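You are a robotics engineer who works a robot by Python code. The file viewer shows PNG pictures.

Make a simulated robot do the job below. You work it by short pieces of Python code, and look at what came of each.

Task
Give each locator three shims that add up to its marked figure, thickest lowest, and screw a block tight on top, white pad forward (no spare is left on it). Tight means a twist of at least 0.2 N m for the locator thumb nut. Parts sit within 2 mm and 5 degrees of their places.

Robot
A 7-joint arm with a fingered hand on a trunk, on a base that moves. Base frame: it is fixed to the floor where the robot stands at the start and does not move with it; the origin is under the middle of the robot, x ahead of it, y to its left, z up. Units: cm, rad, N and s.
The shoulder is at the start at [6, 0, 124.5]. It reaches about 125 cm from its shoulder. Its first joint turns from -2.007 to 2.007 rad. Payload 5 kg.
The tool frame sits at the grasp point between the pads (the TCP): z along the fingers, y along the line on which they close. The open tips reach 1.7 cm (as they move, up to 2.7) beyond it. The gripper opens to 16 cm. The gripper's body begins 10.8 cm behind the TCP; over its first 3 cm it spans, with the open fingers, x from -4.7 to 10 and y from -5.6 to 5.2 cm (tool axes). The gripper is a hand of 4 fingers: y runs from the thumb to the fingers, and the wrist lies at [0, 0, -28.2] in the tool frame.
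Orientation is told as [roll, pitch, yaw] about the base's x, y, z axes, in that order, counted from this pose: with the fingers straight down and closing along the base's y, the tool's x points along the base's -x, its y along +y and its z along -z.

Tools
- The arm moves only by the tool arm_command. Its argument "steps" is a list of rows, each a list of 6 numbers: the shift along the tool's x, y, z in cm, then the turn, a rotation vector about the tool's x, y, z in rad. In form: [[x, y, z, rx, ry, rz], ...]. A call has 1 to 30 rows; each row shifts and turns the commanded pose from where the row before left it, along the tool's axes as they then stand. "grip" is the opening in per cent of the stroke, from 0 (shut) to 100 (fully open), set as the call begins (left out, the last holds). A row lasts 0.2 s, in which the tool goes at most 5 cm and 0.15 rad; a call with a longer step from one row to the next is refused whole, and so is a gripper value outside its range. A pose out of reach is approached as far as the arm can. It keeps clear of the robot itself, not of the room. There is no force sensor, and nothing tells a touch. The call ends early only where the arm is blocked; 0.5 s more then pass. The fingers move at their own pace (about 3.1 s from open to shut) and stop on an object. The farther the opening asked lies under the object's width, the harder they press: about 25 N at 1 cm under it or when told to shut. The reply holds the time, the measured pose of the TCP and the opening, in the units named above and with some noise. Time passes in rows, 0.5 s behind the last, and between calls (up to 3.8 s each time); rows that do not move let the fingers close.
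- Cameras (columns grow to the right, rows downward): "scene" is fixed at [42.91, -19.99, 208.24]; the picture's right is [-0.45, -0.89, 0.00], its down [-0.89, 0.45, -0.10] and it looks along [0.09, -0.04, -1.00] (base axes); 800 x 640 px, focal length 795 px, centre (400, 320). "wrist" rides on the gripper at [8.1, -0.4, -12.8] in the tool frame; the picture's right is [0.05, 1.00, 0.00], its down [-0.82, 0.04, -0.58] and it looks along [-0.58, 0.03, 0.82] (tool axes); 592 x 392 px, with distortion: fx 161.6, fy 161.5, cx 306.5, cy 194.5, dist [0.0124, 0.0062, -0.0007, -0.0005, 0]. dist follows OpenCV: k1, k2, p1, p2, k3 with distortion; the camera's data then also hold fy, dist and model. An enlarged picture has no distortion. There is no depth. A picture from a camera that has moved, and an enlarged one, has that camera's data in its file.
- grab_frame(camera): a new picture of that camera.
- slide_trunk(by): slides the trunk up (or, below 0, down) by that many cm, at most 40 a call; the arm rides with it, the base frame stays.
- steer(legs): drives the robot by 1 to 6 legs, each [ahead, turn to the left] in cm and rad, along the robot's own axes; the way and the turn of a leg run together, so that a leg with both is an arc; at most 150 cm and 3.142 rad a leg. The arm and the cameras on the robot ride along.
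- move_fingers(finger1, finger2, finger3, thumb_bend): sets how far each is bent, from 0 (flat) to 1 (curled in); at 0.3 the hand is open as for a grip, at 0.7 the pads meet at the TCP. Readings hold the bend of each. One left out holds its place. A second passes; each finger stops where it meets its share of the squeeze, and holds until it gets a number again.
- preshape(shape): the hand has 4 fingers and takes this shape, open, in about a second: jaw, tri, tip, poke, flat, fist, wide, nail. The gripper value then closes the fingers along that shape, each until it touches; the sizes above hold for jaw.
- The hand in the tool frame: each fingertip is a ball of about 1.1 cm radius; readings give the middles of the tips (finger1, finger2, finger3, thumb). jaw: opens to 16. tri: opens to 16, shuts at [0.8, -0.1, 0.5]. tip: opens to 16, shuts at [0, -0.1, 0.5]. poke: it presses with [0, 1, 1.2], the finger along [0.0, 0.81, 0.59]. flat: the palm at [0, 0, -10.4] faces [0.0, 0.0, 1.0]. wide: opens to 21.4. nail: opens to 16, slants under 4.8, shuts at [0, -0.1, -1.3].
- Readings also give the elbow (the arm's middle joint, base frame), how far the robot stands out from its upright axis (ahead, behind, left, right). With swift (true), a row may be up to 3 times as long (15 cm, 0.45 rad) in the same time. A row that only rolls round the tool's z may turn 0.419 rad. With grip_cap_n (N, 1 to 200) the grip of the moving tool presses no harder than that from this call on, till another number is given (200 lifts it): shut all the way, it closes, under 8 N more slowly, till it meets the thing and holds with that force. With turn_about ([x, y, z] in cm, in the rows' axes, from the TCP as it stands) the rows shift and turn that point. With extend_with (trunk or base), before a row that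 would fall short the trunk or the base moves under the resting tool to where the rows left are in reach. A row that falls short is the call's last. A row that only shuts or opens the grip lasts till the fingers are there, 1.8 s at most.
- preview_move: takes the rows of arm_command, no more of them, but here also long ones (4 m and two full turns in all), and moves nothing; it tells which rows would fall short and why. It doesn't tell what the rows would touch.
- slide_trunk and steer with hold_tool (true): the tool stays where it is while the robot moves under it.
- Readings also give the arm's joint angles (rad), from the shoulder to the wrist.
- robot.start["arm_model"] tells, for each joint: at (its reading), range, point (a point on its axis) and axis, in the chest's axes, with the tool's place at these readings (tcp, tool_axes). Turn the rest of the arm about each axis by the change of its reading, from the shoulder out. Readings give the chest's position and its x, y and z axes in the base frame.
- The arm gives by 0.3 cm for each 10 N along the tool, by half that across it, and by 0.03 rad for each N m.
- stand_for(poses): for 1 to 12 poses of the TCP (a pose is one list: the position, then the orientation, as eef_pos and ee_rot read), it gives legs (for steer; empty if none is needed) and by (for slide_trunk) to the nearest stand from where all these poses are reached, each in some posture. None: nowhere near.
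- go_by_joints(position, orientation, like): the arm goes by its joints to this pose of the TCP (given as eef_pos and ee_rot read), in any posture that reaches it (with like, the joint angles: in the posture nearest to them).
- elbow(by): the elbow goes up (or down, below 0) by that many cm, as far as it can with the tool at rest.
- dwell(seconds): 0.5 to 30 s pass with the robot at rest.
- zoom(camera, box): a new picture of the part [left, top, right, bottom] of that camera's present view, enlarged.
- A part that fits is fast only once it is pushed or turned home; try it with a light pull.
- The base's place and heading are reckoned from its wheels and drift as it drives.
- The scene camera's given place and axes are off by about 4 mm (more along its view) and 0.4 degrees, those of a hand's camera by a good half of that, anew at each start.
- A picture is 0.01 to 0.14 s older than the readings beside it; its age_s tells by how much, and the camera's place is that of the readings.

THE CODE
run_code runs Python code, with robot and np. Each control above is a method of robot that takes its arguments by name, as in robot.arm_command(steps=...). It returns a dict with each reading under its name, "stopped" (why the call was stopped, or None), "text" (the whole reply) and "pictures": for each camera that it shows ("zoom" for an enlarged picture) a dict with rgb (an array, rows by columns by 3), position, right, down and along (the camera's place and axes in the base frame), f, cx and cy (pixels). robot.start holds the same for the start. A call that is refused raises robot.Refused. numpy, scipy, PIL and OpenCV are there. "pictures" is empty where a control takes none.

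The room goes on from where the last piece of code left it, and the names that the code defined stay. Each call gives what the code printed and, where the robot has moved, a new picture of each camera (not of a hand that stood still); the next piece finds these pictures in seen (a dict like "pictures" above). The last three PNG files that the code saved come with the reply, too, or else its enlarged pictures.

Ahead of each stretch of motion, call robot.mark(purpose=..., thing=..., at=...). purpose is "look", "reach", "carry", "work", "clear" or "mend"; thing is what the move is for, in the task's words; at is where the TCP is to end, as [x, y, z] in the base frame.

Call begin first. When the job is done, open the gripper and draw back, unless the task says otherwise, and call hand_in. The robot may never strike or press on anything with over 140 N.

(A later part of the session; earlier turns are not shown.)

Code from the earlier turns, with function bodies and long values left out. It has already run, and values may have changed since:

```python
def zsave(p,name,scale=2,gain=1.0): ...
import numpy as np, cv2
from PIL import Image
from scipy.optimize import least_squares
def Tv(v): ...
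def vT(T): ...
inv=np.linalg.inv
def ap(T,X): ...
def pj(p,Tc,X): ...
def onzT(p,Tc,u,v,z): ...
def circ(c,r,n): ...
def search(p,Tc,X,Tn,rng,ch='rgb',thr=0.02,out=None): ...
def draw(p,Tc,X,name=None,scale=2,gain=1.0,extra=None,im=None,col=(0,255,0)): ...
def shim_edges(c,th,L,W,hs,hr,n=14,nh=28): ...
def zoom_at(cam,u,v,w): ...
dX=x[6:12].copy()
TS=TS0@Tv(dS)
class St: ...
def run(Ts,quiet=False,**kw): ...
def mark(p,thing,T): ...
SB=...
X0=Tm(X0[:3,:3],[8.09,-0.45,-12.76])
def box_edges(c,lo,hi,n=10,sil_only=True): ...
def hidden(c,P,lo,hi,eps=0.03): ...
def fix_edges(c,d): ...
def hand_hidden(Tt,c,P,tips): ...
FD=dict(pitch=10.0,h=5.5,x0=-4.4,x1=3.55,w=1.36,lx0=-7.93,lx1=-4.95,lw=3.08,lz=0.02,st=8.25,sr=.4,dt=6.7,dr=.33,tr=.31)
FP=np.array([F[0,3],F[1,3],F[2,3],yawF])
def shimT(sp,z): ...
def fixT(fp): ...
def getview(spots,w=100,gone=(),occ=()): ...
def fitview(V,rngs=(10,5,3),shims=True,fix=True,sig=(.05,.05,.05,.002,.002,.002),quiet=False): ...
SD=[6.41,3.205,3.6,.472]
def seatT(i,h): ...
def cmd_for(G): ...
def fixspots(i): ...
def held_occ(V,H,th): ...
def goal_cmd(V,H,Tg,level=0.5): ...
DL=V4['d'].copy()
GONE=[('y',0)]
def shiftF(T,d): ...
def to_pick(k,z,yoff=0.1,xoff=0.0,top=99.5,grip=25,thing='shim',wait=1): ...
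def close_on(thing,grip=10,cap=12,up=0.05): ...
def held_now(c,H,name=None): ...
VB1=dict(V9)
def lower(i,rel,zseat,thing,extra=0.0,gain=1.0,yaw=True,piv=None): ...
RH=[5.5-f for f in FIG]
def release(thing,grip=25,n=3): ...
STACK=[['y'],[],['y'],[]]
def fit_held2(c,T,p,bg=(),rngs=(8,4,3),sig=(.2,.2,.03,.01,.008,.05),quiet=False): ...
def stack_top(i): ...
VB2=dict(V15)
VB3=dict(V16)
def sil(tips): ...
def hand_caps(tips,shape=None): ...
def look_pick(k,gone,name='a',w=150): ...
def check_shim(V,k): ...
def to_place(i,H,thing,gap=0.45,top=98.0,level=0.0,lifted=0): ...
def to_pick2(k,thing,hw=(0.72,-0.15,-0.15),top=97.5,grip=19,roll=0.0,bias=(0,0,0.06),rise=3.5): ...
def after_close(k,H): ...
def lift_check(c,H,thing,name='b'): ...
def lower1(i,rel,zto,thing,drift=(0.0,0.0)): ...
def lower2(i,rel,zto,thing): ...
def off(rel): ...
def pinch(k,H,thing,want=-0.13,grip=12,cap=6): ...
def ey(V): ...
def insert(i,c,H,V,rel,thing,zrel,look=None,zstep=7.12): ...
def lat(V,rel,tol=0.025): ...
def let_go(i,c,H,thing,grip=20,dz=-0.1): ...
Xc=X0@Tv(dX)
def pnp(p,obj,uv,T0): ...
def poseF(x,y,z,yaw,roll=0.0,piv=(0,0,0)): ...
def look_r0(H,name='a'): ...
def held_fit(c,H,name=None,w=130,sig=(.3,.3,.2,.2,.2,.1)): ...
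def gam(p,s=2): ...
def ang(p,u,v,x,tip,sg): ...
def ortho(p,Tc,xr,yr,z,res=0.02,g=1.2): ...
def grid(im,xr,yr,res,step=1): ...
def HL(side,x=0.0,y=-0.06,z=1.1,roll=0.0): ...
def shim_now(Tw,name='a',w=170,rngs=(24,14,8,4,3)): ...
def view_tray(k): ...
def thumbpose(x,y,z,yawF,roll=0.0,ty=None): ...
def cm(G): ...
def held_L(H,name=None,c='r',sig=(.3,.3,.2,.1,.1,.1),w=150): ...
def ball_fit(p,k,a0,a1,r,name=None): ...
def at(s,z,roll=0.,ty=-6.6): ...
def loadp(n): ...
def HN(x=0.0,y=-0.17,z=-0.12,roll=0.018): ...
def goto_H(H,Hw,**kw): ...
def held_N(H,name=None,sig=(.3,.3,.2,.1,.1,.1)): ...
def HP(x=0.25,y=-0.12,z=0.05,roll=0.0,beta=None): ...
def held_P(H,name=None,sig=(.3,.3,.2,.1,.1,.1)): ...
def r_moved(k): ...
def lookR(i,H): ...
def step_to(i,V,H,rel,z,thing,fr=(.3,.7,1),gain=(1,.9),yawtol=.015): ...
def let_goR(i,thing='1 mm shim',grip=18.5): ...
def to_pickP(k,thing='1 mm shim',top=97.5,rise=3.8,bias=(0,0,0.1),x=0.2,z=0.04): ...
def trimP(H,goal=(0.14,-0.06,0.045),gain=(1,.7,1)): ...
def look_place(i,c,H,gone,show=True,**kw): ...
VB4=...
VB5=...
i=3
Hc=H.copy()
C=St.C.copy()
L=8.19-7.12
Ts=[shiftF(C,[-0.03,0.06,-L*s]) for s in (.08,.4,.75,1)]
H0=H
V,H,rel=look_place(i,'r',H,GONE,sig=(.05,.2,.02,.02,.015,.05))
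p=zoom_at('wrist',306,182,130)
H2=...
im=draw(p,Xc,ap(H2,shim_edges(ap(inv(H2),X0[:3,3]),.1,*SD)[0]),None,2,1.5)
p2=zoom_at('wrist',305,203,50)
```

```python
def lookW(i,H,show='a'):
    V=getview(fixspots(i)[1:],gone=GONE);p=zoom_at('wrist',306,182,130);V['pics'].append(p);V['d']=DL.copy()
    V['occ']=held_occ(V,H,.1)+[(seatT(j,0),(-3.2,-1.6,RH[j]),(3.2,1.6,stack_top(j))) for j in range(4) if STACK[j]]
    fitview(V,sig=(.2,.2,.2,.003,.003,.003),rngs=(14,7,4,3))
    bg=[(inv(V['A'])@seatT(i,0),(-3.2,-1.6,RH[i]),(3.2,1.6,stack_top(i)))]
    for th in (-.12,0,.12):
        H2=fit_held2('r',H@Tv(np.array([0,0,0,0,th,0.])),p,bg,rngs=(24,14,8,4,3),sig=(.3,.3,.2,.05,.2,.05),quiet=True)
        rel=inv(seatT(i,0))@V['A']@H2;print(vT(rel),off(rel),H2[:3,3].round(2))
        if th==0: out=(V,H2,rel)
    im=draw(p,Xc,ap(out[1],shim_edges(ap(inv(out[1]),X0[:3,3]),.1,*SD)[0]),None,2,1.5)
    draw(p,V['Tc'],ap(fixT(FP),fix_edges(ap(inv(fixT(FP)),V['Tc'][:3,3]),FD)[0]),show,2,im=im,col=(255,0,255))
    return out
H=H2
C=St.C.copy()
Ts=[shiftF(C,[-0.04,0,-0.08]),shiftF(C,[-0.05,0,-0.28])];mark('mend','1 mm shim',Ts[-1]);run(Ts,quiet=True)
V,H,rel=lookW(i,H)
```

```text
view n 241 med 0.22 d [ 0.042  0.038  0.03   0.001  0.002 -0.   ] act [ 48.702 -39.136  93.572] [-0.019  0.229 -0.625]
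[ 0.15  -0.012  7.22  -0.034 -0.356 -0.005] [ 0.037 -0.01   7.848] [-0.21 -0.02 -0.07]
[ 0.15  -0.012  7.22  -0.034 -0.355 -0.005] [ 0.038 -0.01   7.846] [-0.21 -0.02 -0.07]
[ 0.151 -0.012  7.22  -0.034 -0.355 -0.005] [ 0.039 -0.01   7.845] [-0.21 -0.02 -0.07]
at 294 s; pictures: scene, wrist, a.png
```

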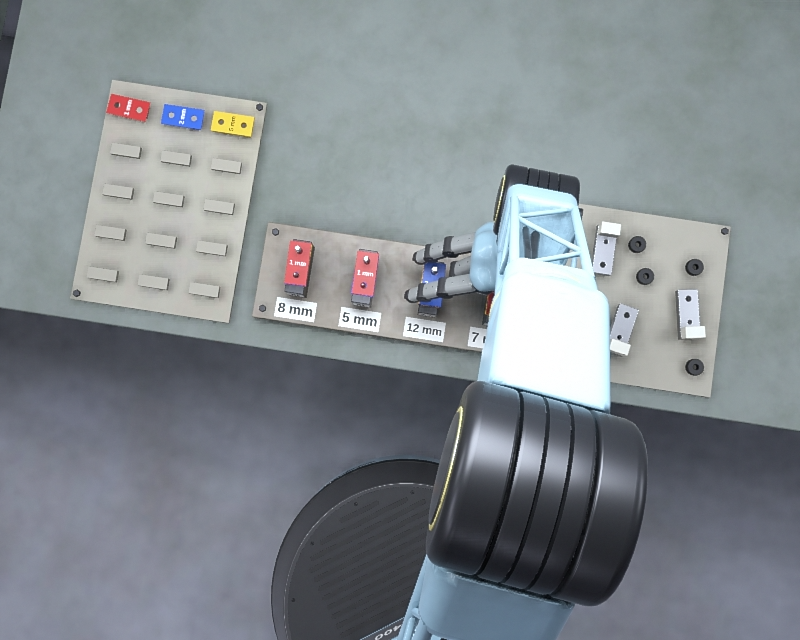

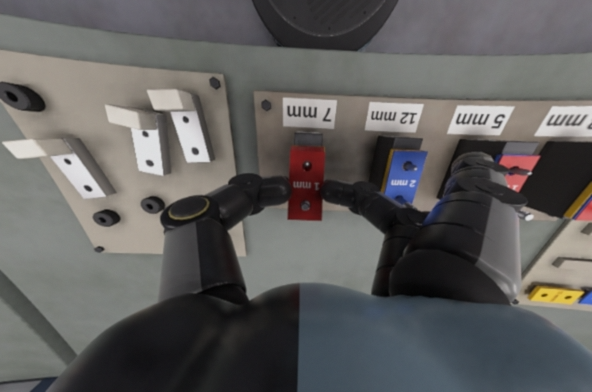

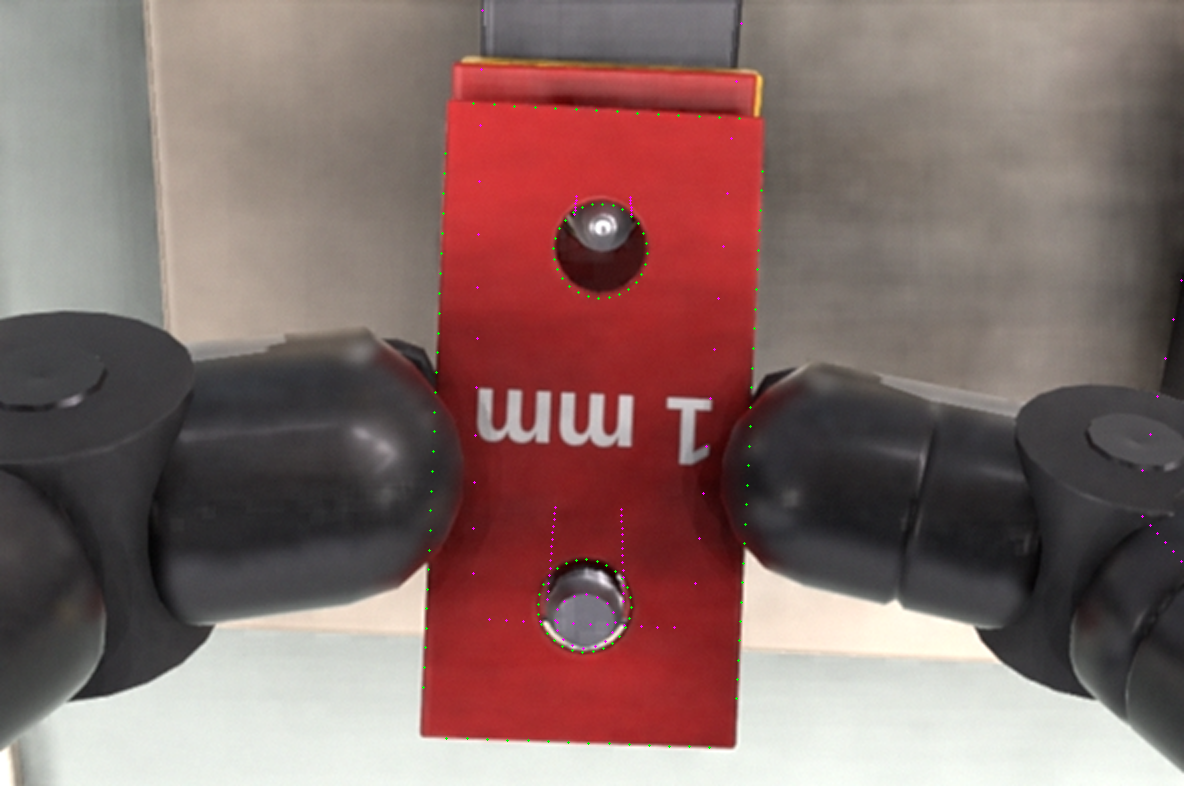

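```python
C=St.C.copy()
Ts=[shiftF(C,[-0.01,0,0.2]),shiftF(C,[-0.02,0,0.42])];mark('mend','1 mm shim',Ts[-1]);run(Ts,quiet=True)
V,H,rel=lookW(i,H)
```

```text
view n 225 med 0.13 d [0.047 0.064 0.022 0.    0.001 0.001] act [ 48.652 -39.128  93.776] [-0.02   0.229 -0.625]
[ 0.229 -0.035  7.256 -0.041 -0.236 -0.002] [ 0.179 -0.031  7.677] [-0.37 -0.02  0.06]
[ 0.23  -0.035  7.256 -0.041 -0.235 -0.002] [ 0.181 -0.031  7.675] [-0.37 -0.02  0.06]
[ 0.231 -0.035  7.255 -0.04  -0.235 -0.002] [ 0.182 -0.031  7.673] [-0.37 -0.02  0.06]
at 295 s; pictures: scene, wrist, a.png
```

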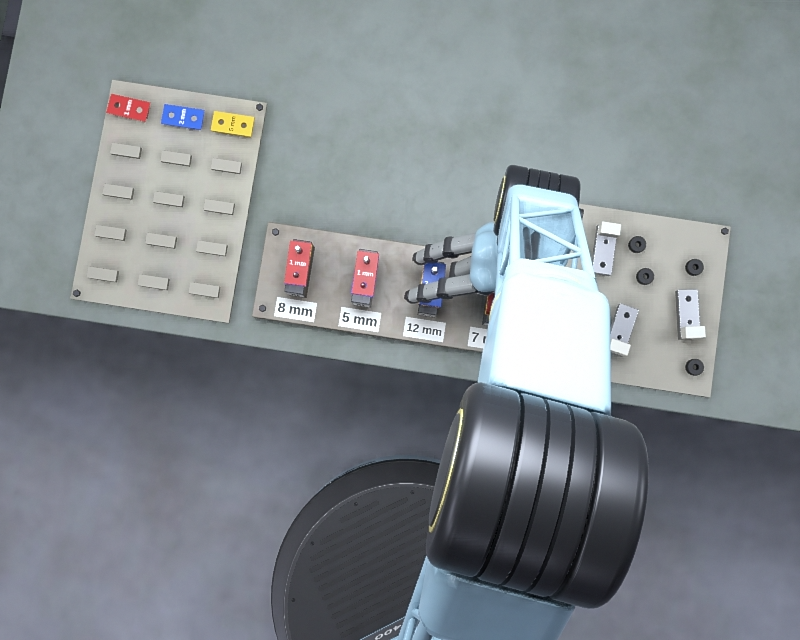

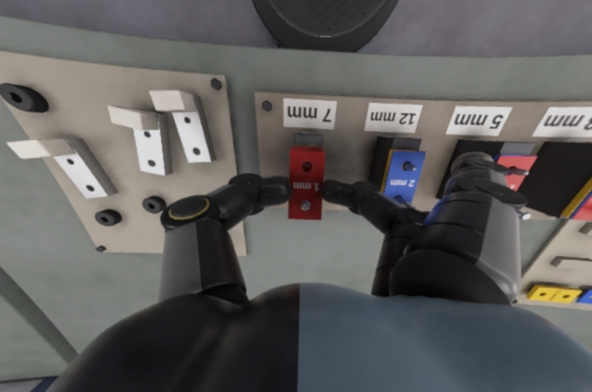

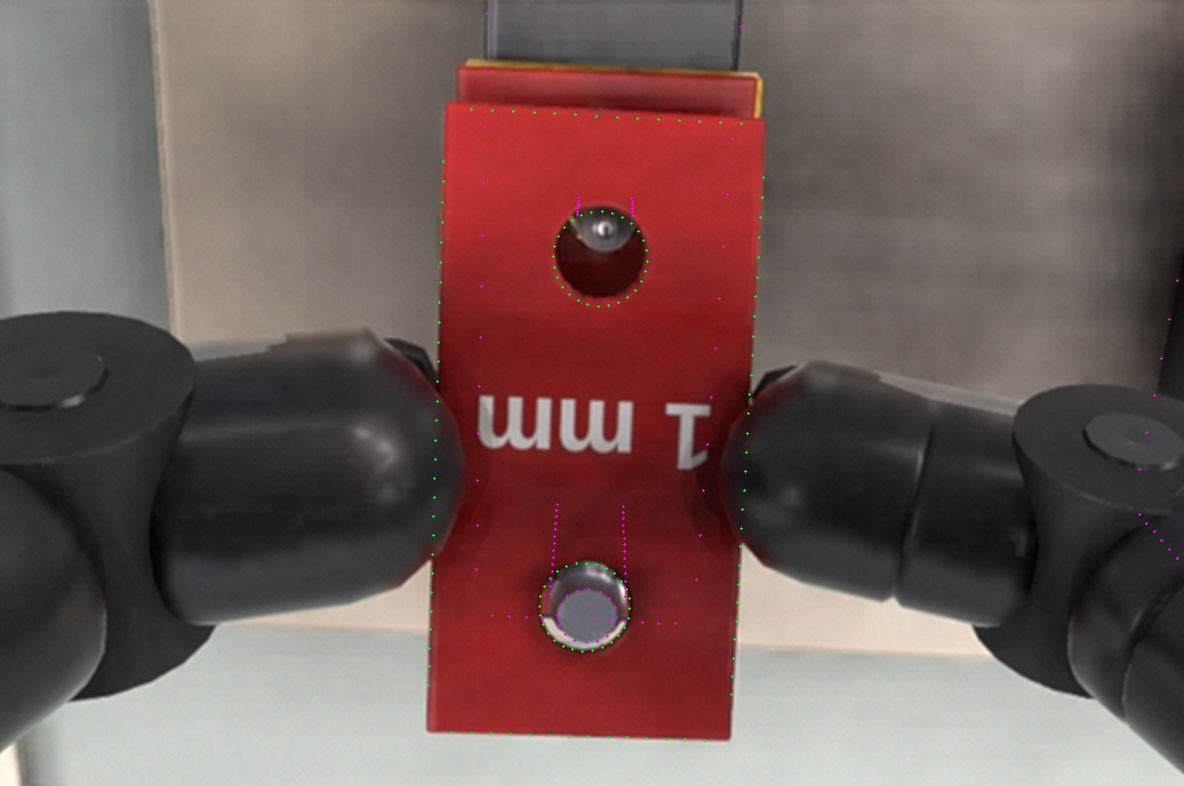

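```python
C=St.C.copy()
Ts=[shiftF(C,[-0.1,0.01,-0.04]),shiftF(C,[-0.12,0.02,-0.35])];mark('mend','1 mm shim',Ts[-1]);run(Ts,quiet=True)
V,H,rel=lookW(i,H)
```

```text
view n 228 med 0.13 d [0.013 0.079 0.161 0.001 0.001 0.001] act [ 48.564 -39.089  93.413] [-0.02   0.23  -0.625]
[ 0.115 -0.058  6.872 -0.048 -0.246 -0.002] [ 0.061 -0.051  7.311] [-0.36 -0.02  0.09]
[ 0.113 -0.057  6.884 -0.049 -0.24  -0.003] [ 0.062 -0.051  7.313] [-0.35 -0.02  0.08]
[ 0.117 -0.057  6.878 -0.048 -0.241 -0.002] [ 0.065 -0.051  7.307] [-0.36 -0.02  0.08]
at 295 s; pictures: scene, wrist, a.png
```

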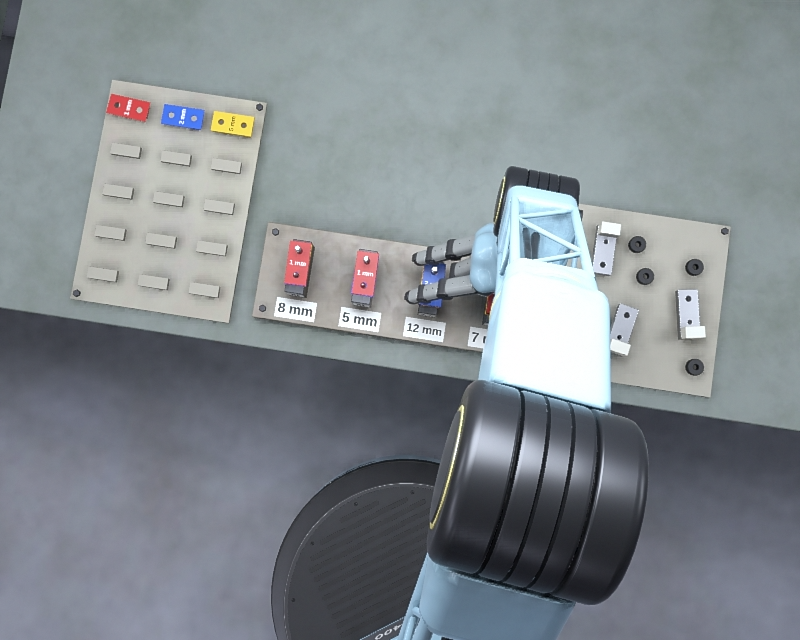

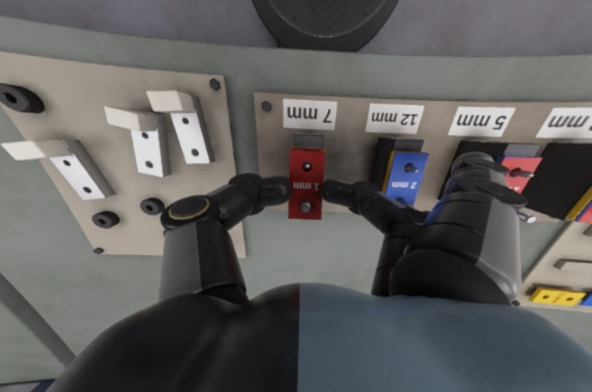

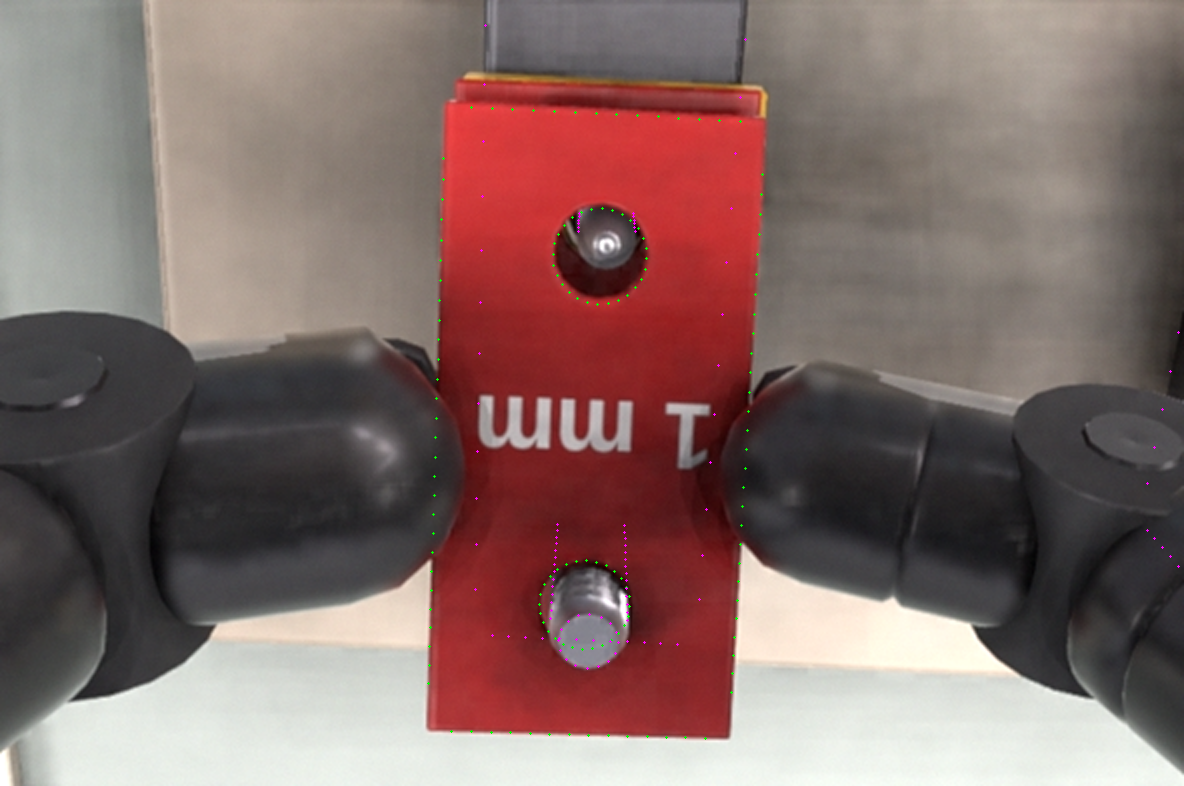

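```python
C=St.C.copy()
Ts=[shiftF(C,[-0.035,0.04,-d]) for d in (.1,.35,.62)];mark('carry','1 mm shim',Ts[-1]);run(Ts,quiet=True)
V,H,rel=lookW(i,H)
```

```text
view n 235 med 0.17 d [0.103 0.067 0.018 0.001 0.001 0.   ] act [ 48.533 -38.954  92.788] [-0.02   0.23  -0.625]
[ 0.094  0.036  6.247 -0.045 -0.24  -0.005] [0.042 0.038 6.675] [-0.44 -0.02  0.07]
[ 0.094  0.033  6.267 -0.04  -0.228 -0.003] [0.048 0.037 6.673] [-0.43 -0.02  0.05]
[ 0.097  0.033  6.272 -0.038 -0.221 -0.002] [0.053 0.037 6.667] [-0.43 -0.03  0.04]
at 296 s; pictures: scene, wrist, a.png
```

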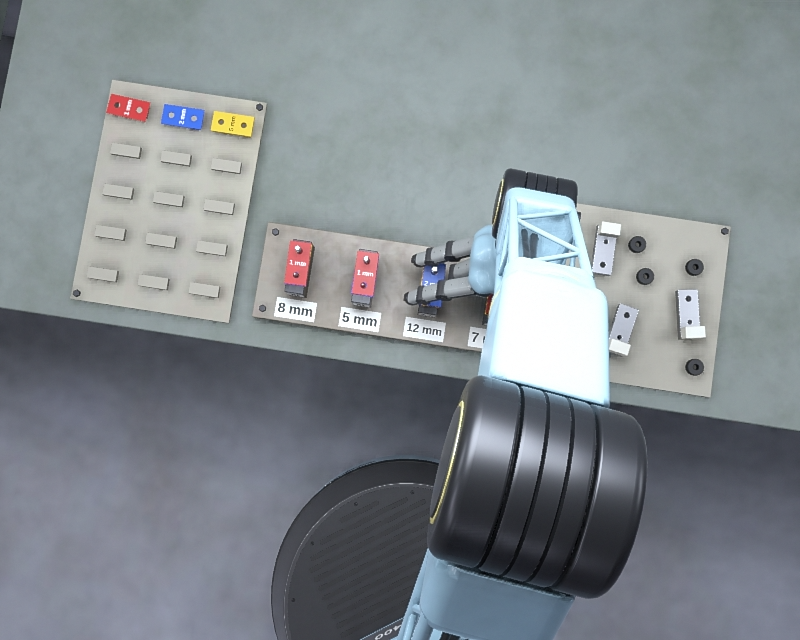

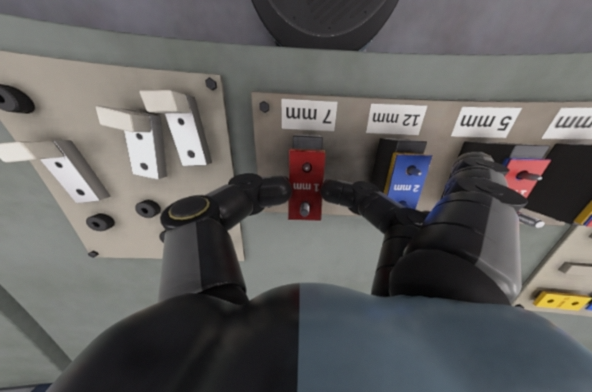

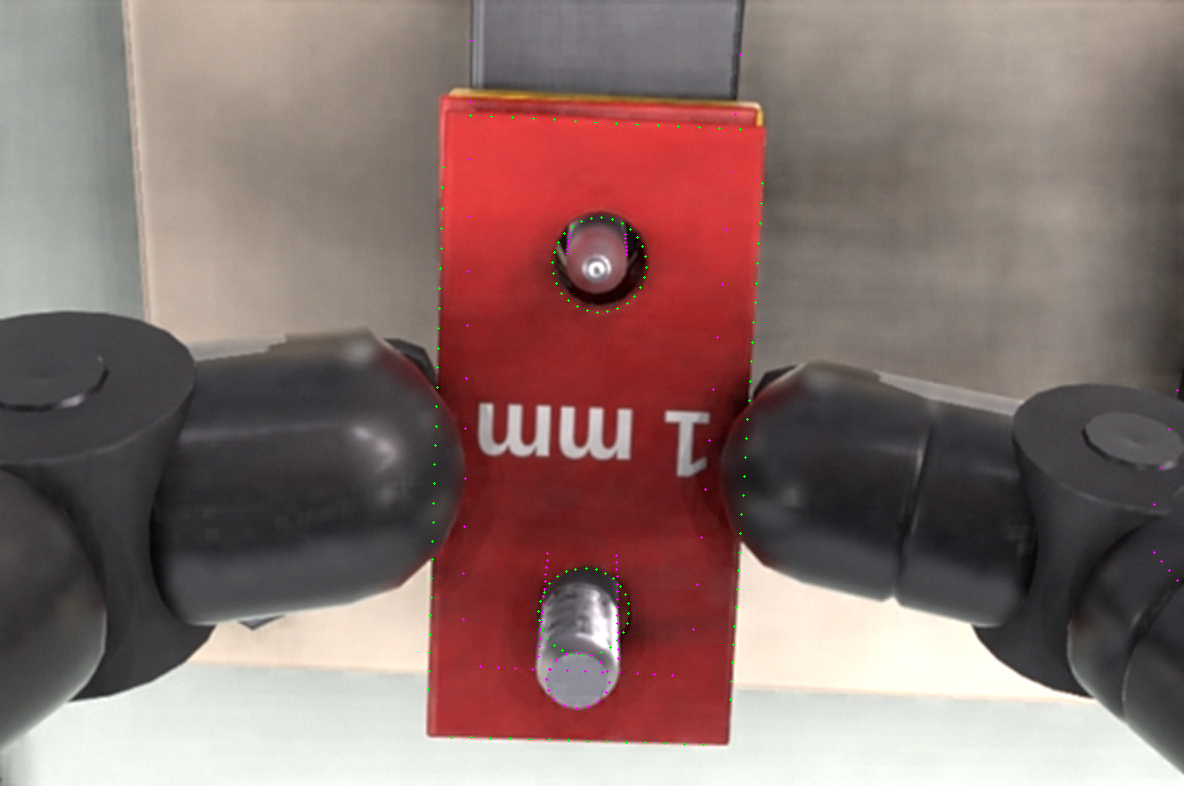

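```python
tp=ap(inv(seatT(2,0))@V['A'],np.array(St.tips));print(tp.round(2))
dy=max(tp[2,1]-1.6,0);dx=max(tp[2,0]-3.2,0);room=tp[2,2]-0.15-5.5-np.sqrt(max(1.21-dy*dy-dx*dx,0));print('room',room)
d=float(np.clip(room-0.08,0,0.4))
C=St.C.copy()
if d>0.1:
    Ts=[shiftF(C,[-0.02,-0.01,-d*s]) for s in (.5,1)];mark('carry','1 mm shim',Ts[-1]);run(Ts,quiet=True)
    V,H,rel=lookW(i,H)
rel=let_goR(i)
```

```text
[[ -2.92   2.51   8.28]
 [ -0.04  -7.59   7.49]
 [  2.89   2.3    6.66]
 [ -0.03 -12.38   7.8 ]]
room 0.16092507534748746
t 297.6 pos [48.47, -38.91, 92.9] [-0.02, 0.229, -0.624] err [ 0.191 -0.053 -0.073  0.003  0.001  0.002] w 2.81 stopped None 
  tips [[3.03, 12.41, -1.45], [-0.06, 2.51, -1.06], [-2.99, 12.24, -1.19], [-0.06, -2.78, -1.42]] q [0.723, 0.75, -0.002, 1.868, -0.061, 0.749, -1.623]
view n 222 med 0.19 d [0.088 0.065 0.024 0.001 0.002 0.   ] act [ 48.55  -38.958  92.822] [-0.02   0.229 -0.625]
held n 105 med 0.31 pos [-0.496 -0.035  0.826] rot [ 0.007 -0.197 -0.004]
left at [-0.004  0.015  5.53  -0.026  0.032  0.003] seat 5.3999999999999995
at 298 s; pictures: scene, wrist, c.png
```

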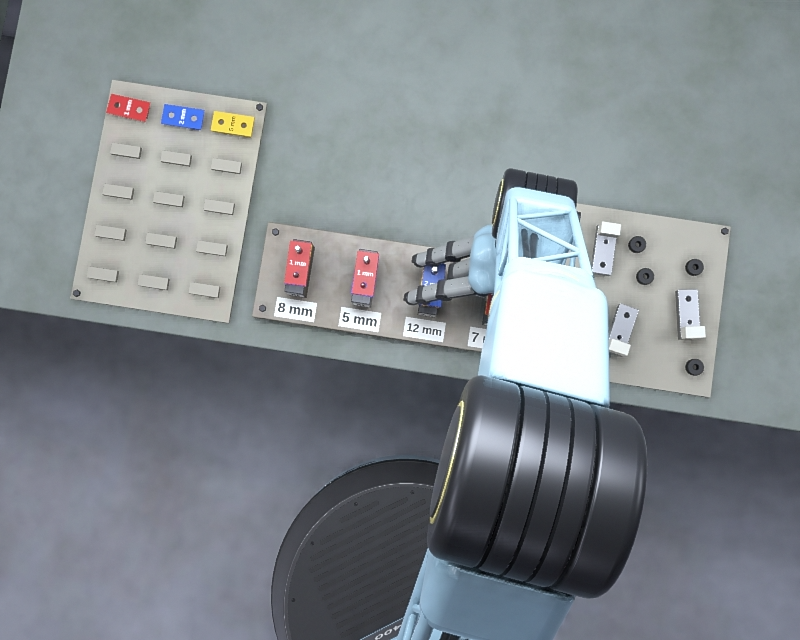

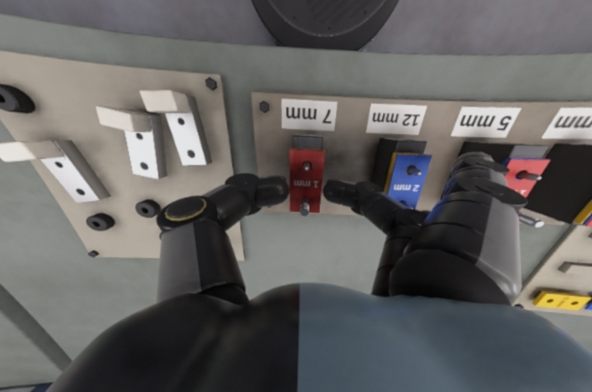

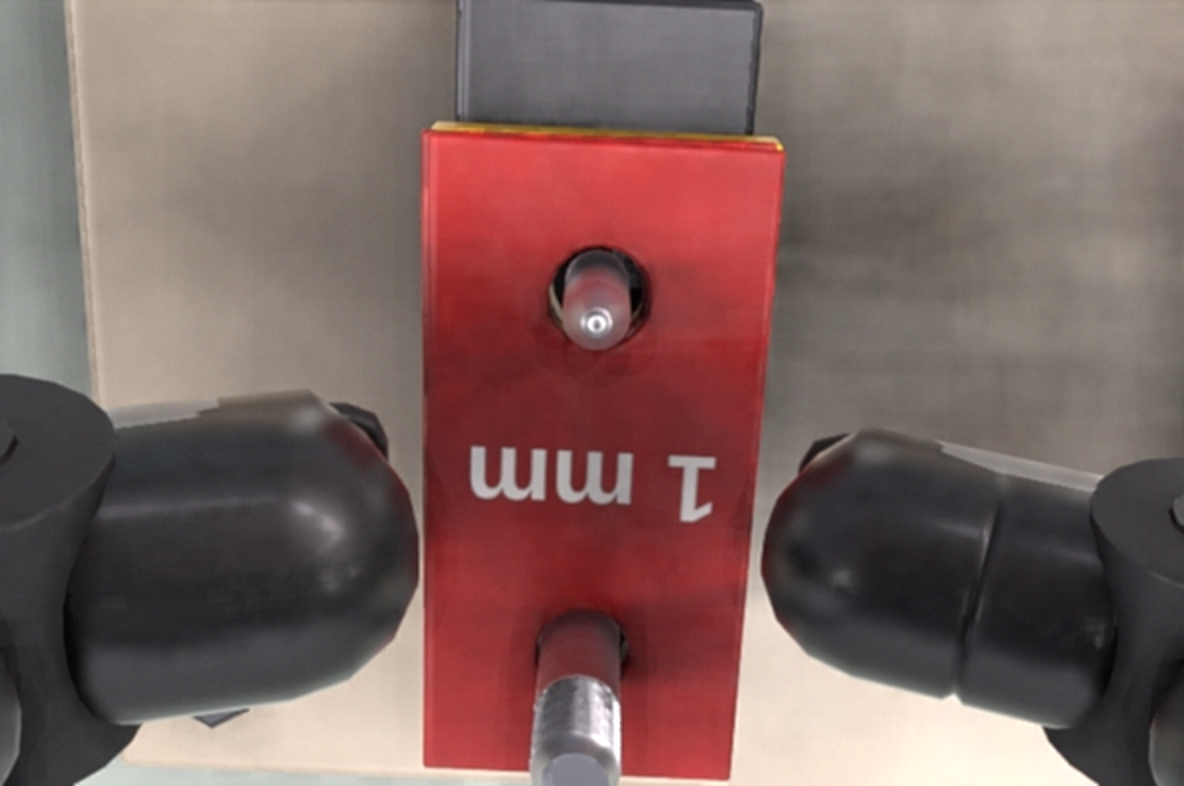

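```python
STACK[3].append('r');print(STACK)
V=getview(fixspots(3)[1:],gone=GONE);V['d']=DL.copy();fitview(V,sig=(.2,.2,.2,.003,.003,.003),rngs=(14,7,4,3))
VB6={'A':V['A'].copy(),'Tc':V['Tc'].copy(),'pics':[zoom_at('wrist',u,v,w) for u,v,w in [(178,128,130),(135,142,120),(60,172,140),(124,215,100),(200,85,100)]]}
for k,n in zip(range(3),'abc'): zsave(VB6['pics'][k],n,2,1.2)
```

```text
[['y', 'b', 'r'], ['b', 'b', 'r'], ['y', 'y', 'b'], ['y', 'r', 'r']]
view n 224 med 0.17 d [0.088 0.065 0.024 0.001 0.002 0.   ] act [ 48.549 -38.958  92.822] [-0.02   0.229 -0.625]
at 298 s; pictures: a.png, b.png, c.png
```

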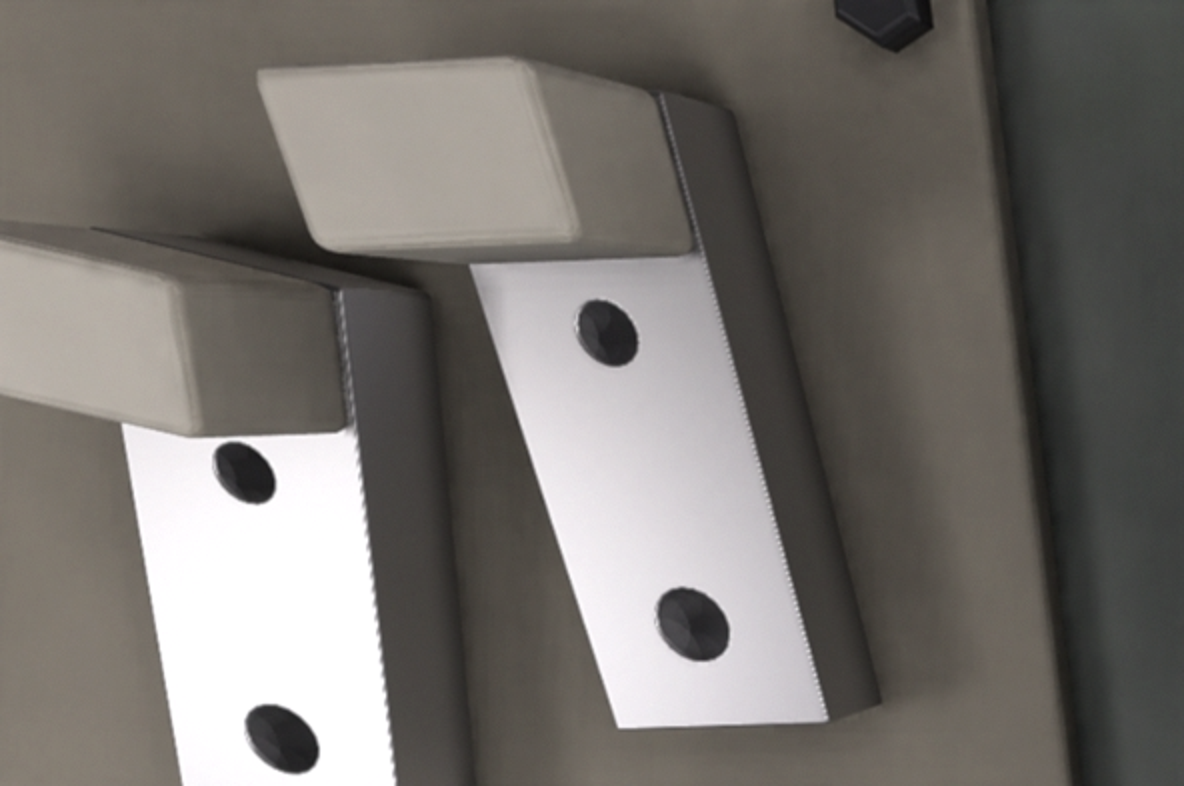

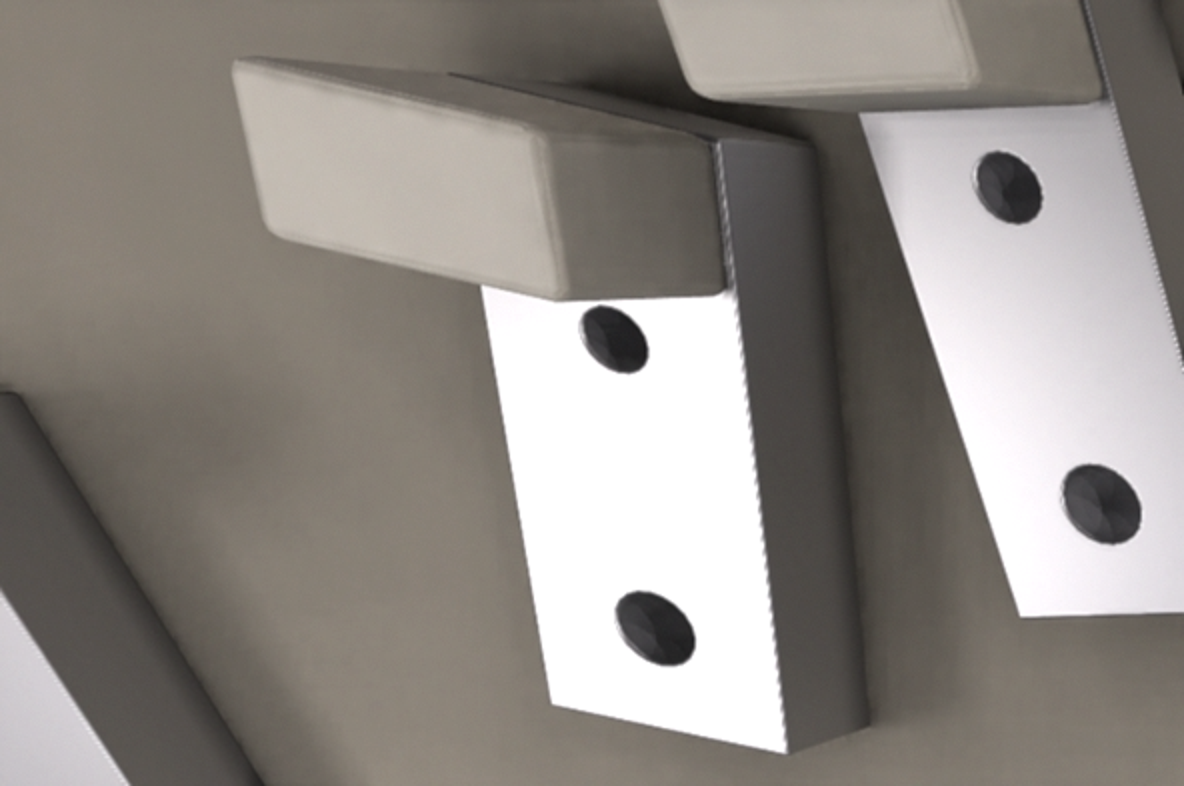

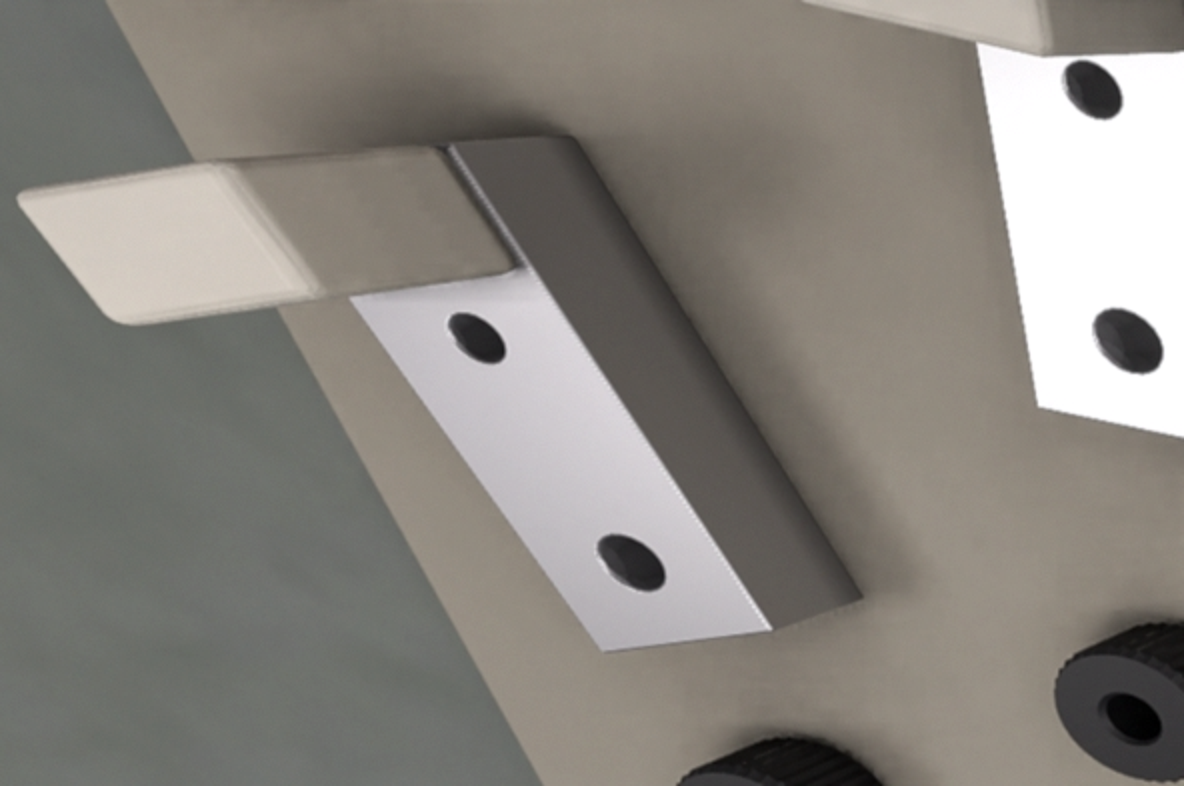

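```python
from scipy.optimize import brentq
h2=lambda u,v:((u+.5)/2-.5,(v+.5)/2-.5)
man={0:(0,(606,332),(693,624)),1:(1,(615,339),(655,628)),2:(2,(477,338),(631,562))}
for k,(n,a,b) in man.items():
    p=VB6['pics'][n];f=lambda z:np.linalg.norm(onzT(p,VB6['Tc'],*h2(*a),z)-onzT(p,VB6['Tc'],*h2(*b),z))-3.6
    z=brentq(f,80,92);A_=onzT(p,VB6['Tc'],*h2(*a),z);B_=onzT(p,VB6['Tc'],*h2(*b),z);print(k,z,(A_+B_)/2,np.arctan2(*(B_-A_)[[1,0]]))
p=VB6['pics'][0];z=86.7
for nm,q in dict(bl=(618,728),br=(827,721),fr=(661,93)).items(): print(nm,onzT(p,VB6['Tc'],*h2(*q),z))
ims=[cv2.resize(SB[k]['rgb'],None,fx=.7,fy=.7) for k in ('b0','b1','b2','b3')]
Image.fromarray(np.vstack([np.hstack(ims[:2]),np.hstack(ims[2:])])).save('a.png');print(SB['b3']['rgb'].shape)
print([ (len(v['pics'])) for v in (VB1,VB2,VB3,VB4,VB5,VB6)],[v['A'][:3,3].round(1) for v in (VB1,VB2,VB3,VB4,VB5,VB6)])
s=open('lib.py').read();i0=s.find('def search');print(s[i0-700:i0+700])
```

```text
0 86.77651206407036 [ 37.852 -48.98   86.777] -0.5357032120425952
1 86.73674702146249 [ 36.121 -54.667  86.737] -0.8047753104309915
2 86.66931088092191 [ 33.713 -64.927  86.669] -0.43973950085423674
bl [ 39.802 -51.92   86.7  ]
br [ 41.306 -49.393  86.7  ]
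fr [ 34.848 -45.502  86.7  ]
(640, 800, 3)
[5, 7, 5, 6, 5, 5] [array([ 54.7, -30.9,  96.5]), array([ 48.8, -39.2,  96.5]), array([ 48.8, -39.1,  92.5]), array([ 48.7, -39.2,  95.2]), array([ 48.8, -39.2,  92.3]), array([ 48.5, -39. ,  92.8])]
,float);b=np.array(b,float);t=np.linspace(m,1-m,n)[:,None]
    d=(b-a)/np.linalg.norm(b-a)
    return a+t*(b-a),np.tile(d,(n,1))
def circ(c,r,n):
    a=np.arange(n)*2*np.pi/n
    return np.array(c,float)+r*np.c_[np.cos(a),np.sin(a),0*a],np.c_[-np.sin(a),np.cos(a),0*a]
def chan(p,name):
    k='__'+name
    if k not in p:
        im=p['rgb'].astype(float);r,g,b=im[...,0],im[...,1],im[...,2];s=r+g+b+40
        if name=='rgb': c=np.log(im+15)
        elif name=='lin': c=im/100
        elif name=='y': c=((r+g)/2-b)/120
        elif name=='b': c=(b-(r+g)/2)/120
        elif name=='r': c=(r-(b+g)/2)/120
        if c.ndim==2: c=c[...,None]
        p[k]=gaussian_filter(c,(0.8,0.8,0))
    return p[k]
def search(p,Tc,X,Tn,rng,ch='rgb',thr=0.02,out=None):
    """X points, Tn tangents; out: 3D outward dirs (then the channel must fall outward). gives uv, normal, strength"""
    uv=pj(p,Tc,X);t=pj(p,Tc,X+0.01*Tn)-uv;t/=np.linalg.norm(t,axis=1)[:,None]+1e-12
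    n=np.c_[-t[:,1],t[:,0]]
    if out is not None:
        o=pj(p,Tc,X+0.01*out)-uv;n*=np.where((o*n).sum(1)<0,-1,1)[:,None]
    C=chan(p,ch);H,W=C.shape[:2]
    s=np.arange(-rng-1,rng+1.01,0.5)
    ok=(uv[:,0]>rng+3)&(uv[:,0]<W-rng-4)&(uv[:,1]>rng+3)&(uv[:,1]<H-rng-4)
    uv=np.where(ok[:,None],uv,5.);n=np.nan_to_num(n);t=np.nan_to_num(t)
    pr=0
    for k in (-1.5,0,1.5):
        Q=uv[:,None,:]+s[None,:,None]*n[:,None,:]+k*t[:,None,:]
at 298 s; pictures: a.png
```

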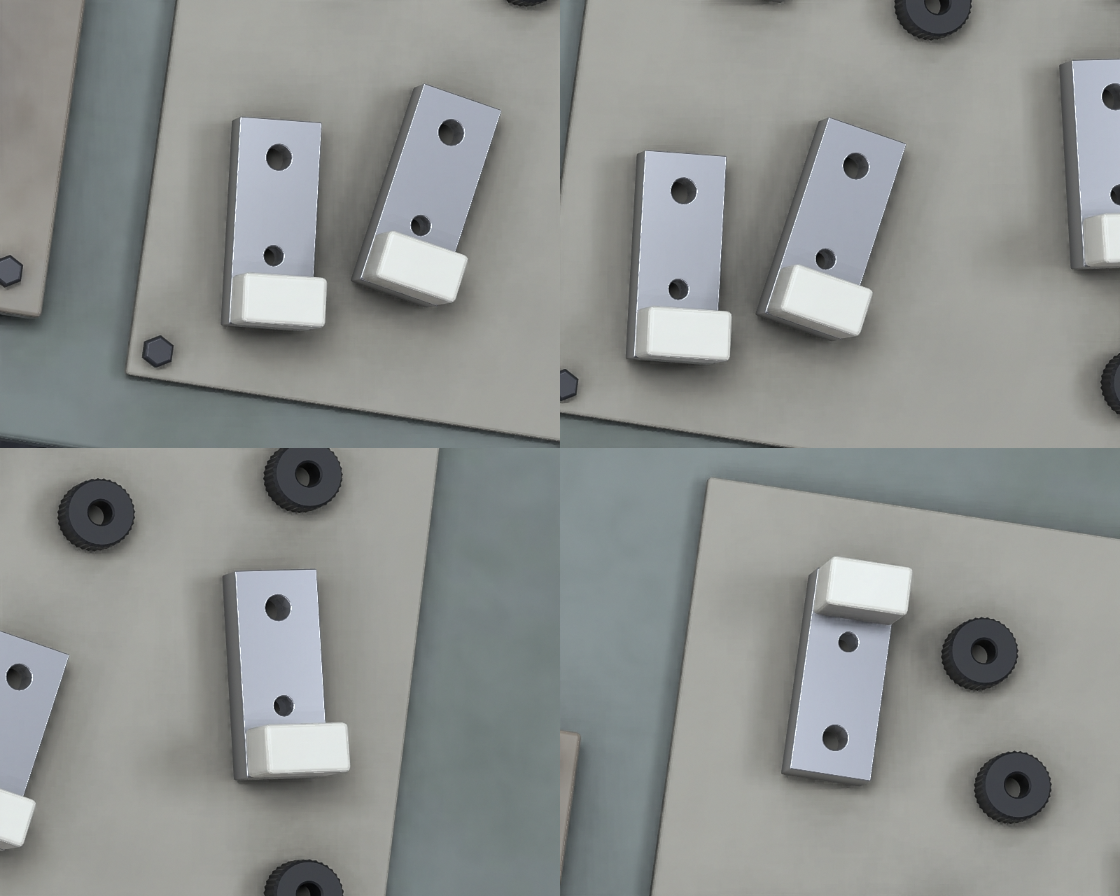

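```python
BD=dict(xb=3.2,xf=-4.3,w=1.48,t=1.4,pf=-4.28,pb=-2.6,pw=1.45,ph=3.8,rs=.475,rd=.37,hs=1.8)
def blk_boxes(d): return [((d['xf'],-d['w'],0),(d['xb'],d['w'],d['t'])),((d['pf'],-d['pw'],d['t']),(d['pb'],d['pw'],d['ph']))]
def blk_edges(c,d,n=14):
    (l0,h0),(l1,h1)=blk_boxes(d)
    E=[box_edges(c,l0,h0,n,False),box_edges(c,l1,h1,8,True),circ((d['hs'],0,d['t']),d['rs'],24),circ((-d['hs'],0,d['t']),d['rd'],20)]
    return np.vstack([e[0] for e in E]),np.vstack([e[1] for e in E]),np.concatenate([[k]*len(e[0]) for k,e in enumerate(E)])
def corr_blk(p,Tc,T,d,rng,occ=(),tips=None,thr=.04):
    cc=ap(inv(T),Tc[:3,3]);P,Tn,K=blk_edges(cc,d);Pw=ap(T,P)
    uv,nn,g,ok=search(p,Tc,Pw,Tn@T[:3,:3].T,rng,'lin',thr)
    bx=blk_boxes(d)
    ok&=~(hidden(cc,P,*bx[1],-0.03)&(K!=1))&~(hidden(cc,P,*bx[0],0.02)&(K==1))&~((K==1)&(P[:,2]<d['t']+.05))
    for To,lo,hi in occ: ok&=~hidden(ap(inv(To),Tc[:3,3]),ap(inv(To),Pw),lo,hi,-0.1)
    if tips is not None: ok&=~hand_hidden(Tc@inv(X0@Tv(dX)),Tc[:3,3],Pw,tips)
    return (cc,ok,uv[ok],nn[ok],K[ok]) if ok.sum()>5 else None
zb=85.33
BPZ={0:[37.852,-48.98,-0.5357],1:[36.121,-54.667,-0.8048],2:[33.713,-64.927,-0.44]}
p=SB['b3'];q=lambda u,v:((u-560+.5)/.7-.5,(v-448+.5)/.7-.5)
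A_=onzT(p,TS,*q(848,642),86.73);B_=onzT(p,TS,*q(835,738),86.73);BPZ[3]=[*((A_+B_)/2)[:2],np.arctan2(*(B_-A_)[[1,0]])];print(BPZ[3],np.linalg.norm(A_-B_))
views=[(p,TS,None) for k,p in SB.items() if k[0]=='b']+[(p,v['Tc'],St.tips) for v in (VB4,VB5,VB6) for p in v['pics']]+[(p,v['Tc'],v.get('tips',St.tips)) for v in (VB1,VB2,VB3) for p in v['pics']]
dk=list(BD)
for rng in (12,6,3):
    G=[]
    for p,Tc,tips in views:
        for k in range(4):
            T=shimT(BPZ[k],zb);occ=[(shimT(BPZ[j],zb),*b) for j in range(4) if j!=k for b in blk_boxes(BD)]
            c=corr_blk(p,Tc,T,BD,rng,occ,tips)
            if c: G.append((p,Tc,k,c))
    x0=np.r_[[BD[k] for k in dk],zb,np.ravel([BPZ[k] for k in range(4)])]
    def f(x):
        d=dict(zip(dk,x));z=x[len(dk)];P=x[len(dk)+1:].reshape(4,3);R=[]
        for p,Tc,k,(cc,ok,uv,nn,K) in G:
            X=blk_edges(cc,d)[0]
            if len(X)!=len(ok): X=blk_edges(cc,BD)[0]
            R.append(((pj(p,Tc,ap(shimT(P[k],z),X[ok]))-uv)*nn).sum(1))
        res=np.concatenate(R);sc=max(.7,rng/5)
        return np.r_[np.sign(res)*sc*np.sqrt(np.log1p((res/sc)**2)),(x-x0)*.5]
    r=least_squares(f,x0,x_scale='jac',max_nfev=12);x=r.x
    BD=dict(zip(dk,x));zb=x[len(dk)];BPZ={k:x[len(dk)+1:].reshape(4,3)[k] for k in range(4)}
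    print(rng,len(r.fun),np.median(abs(r.fun)).round(2),{k:round(v,3) for k,v in BD.items()},round(zb,3));print(BPZ)
for n,(p,Tc) in zip('abc',[(VB6['pics'][0],VB6['Tc']),(VB6['pics'][2],VB6['Tc']),(SB['b3'],TS)]):
    draw(p,Tc,np.vstack([ap(shimT(BPZ[k],zb),blk_edges(ap(inv(shimT(BPZ[k],zb)),Tc[:3,3]),BD)[0]) for k in range(4)]),n,2 if n!='c' else 1.5,1.1)
```

```text
[np.float64(47.36006560878813), np.float64(-57.379474626462674), np.float64(2.521141381985662)] 3.6062065707818207
12 4975 0.51 {'xb': np.float64(3.17), 'xf': np.float64(-4.382), 'w': np.float64(1.479), 't': np.float64(1.387), 'pf': np.float64(-4.339), 'pb': np.float64(-2.623), 'pw': np.float64(1.433), 'ph': np.float64(3.542), 'rs': np.float64(0.476), 'rd': np.float64(0.377), 'hs': np.float64(1.794)} 85.362
{0: array([ 37.854, -48.99 ,  -0.537]), 1: array([ 36.13 , -54.65 ,  -0.797]), 2: array([ 33.758, -64.807,  -0.436]), 3: array([ 47.367, -57.367,   2.52 ])}
6 5393 0.45 {'xb': np.float64(3.169), 'xf': np.float64(-4.384), 'w': np.float64(1.481), 't': np.float64(1.386), 'pf': np.float64(-4.35), 'pb': np.float64(-2.626), 'pw': np.float64(1.437), 'ph': np.float64(3.533), 'rs': np.float64(0.477), 'rd': np.float64(0.377), 'hs': np.float64(1.795)} 85.364
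{0: array([ 37.856, -48.989,  -0.538]), 1: array([ 36.132, -54.65 ,  -0.8  ]), 2: array([ 33.759, -64.809,  -0.436]), 3: array([ 47.367, -57.366,   2.52 ])}
3 5259 0.38 {'xb': np.float64(3.168), 'xf': np.float64(-4.386), 'w': np.float64(1.482), 't': np.float64(1.384), 'pf': np.float64(-4.355), 'pb': np.float64(-2.628), 'pw': np.float64(1.441), 'ph': np.float64(3.53), 'rs': np.float64(0.476), 'rd': np.float64(0.376), 'hs': np.float64(1.796)} 85.366
{0: array([ 37.857, -48.988,  -0.538]), 1: array([ 36.132, -54.649,  -0.801]), 2: array([ 33.759, -64.81 ,  -0.437]), 3: array([ 47.364, -57.365,   2.52 ])}
at 298 s; pictures: a.png, b.png, c.png
```

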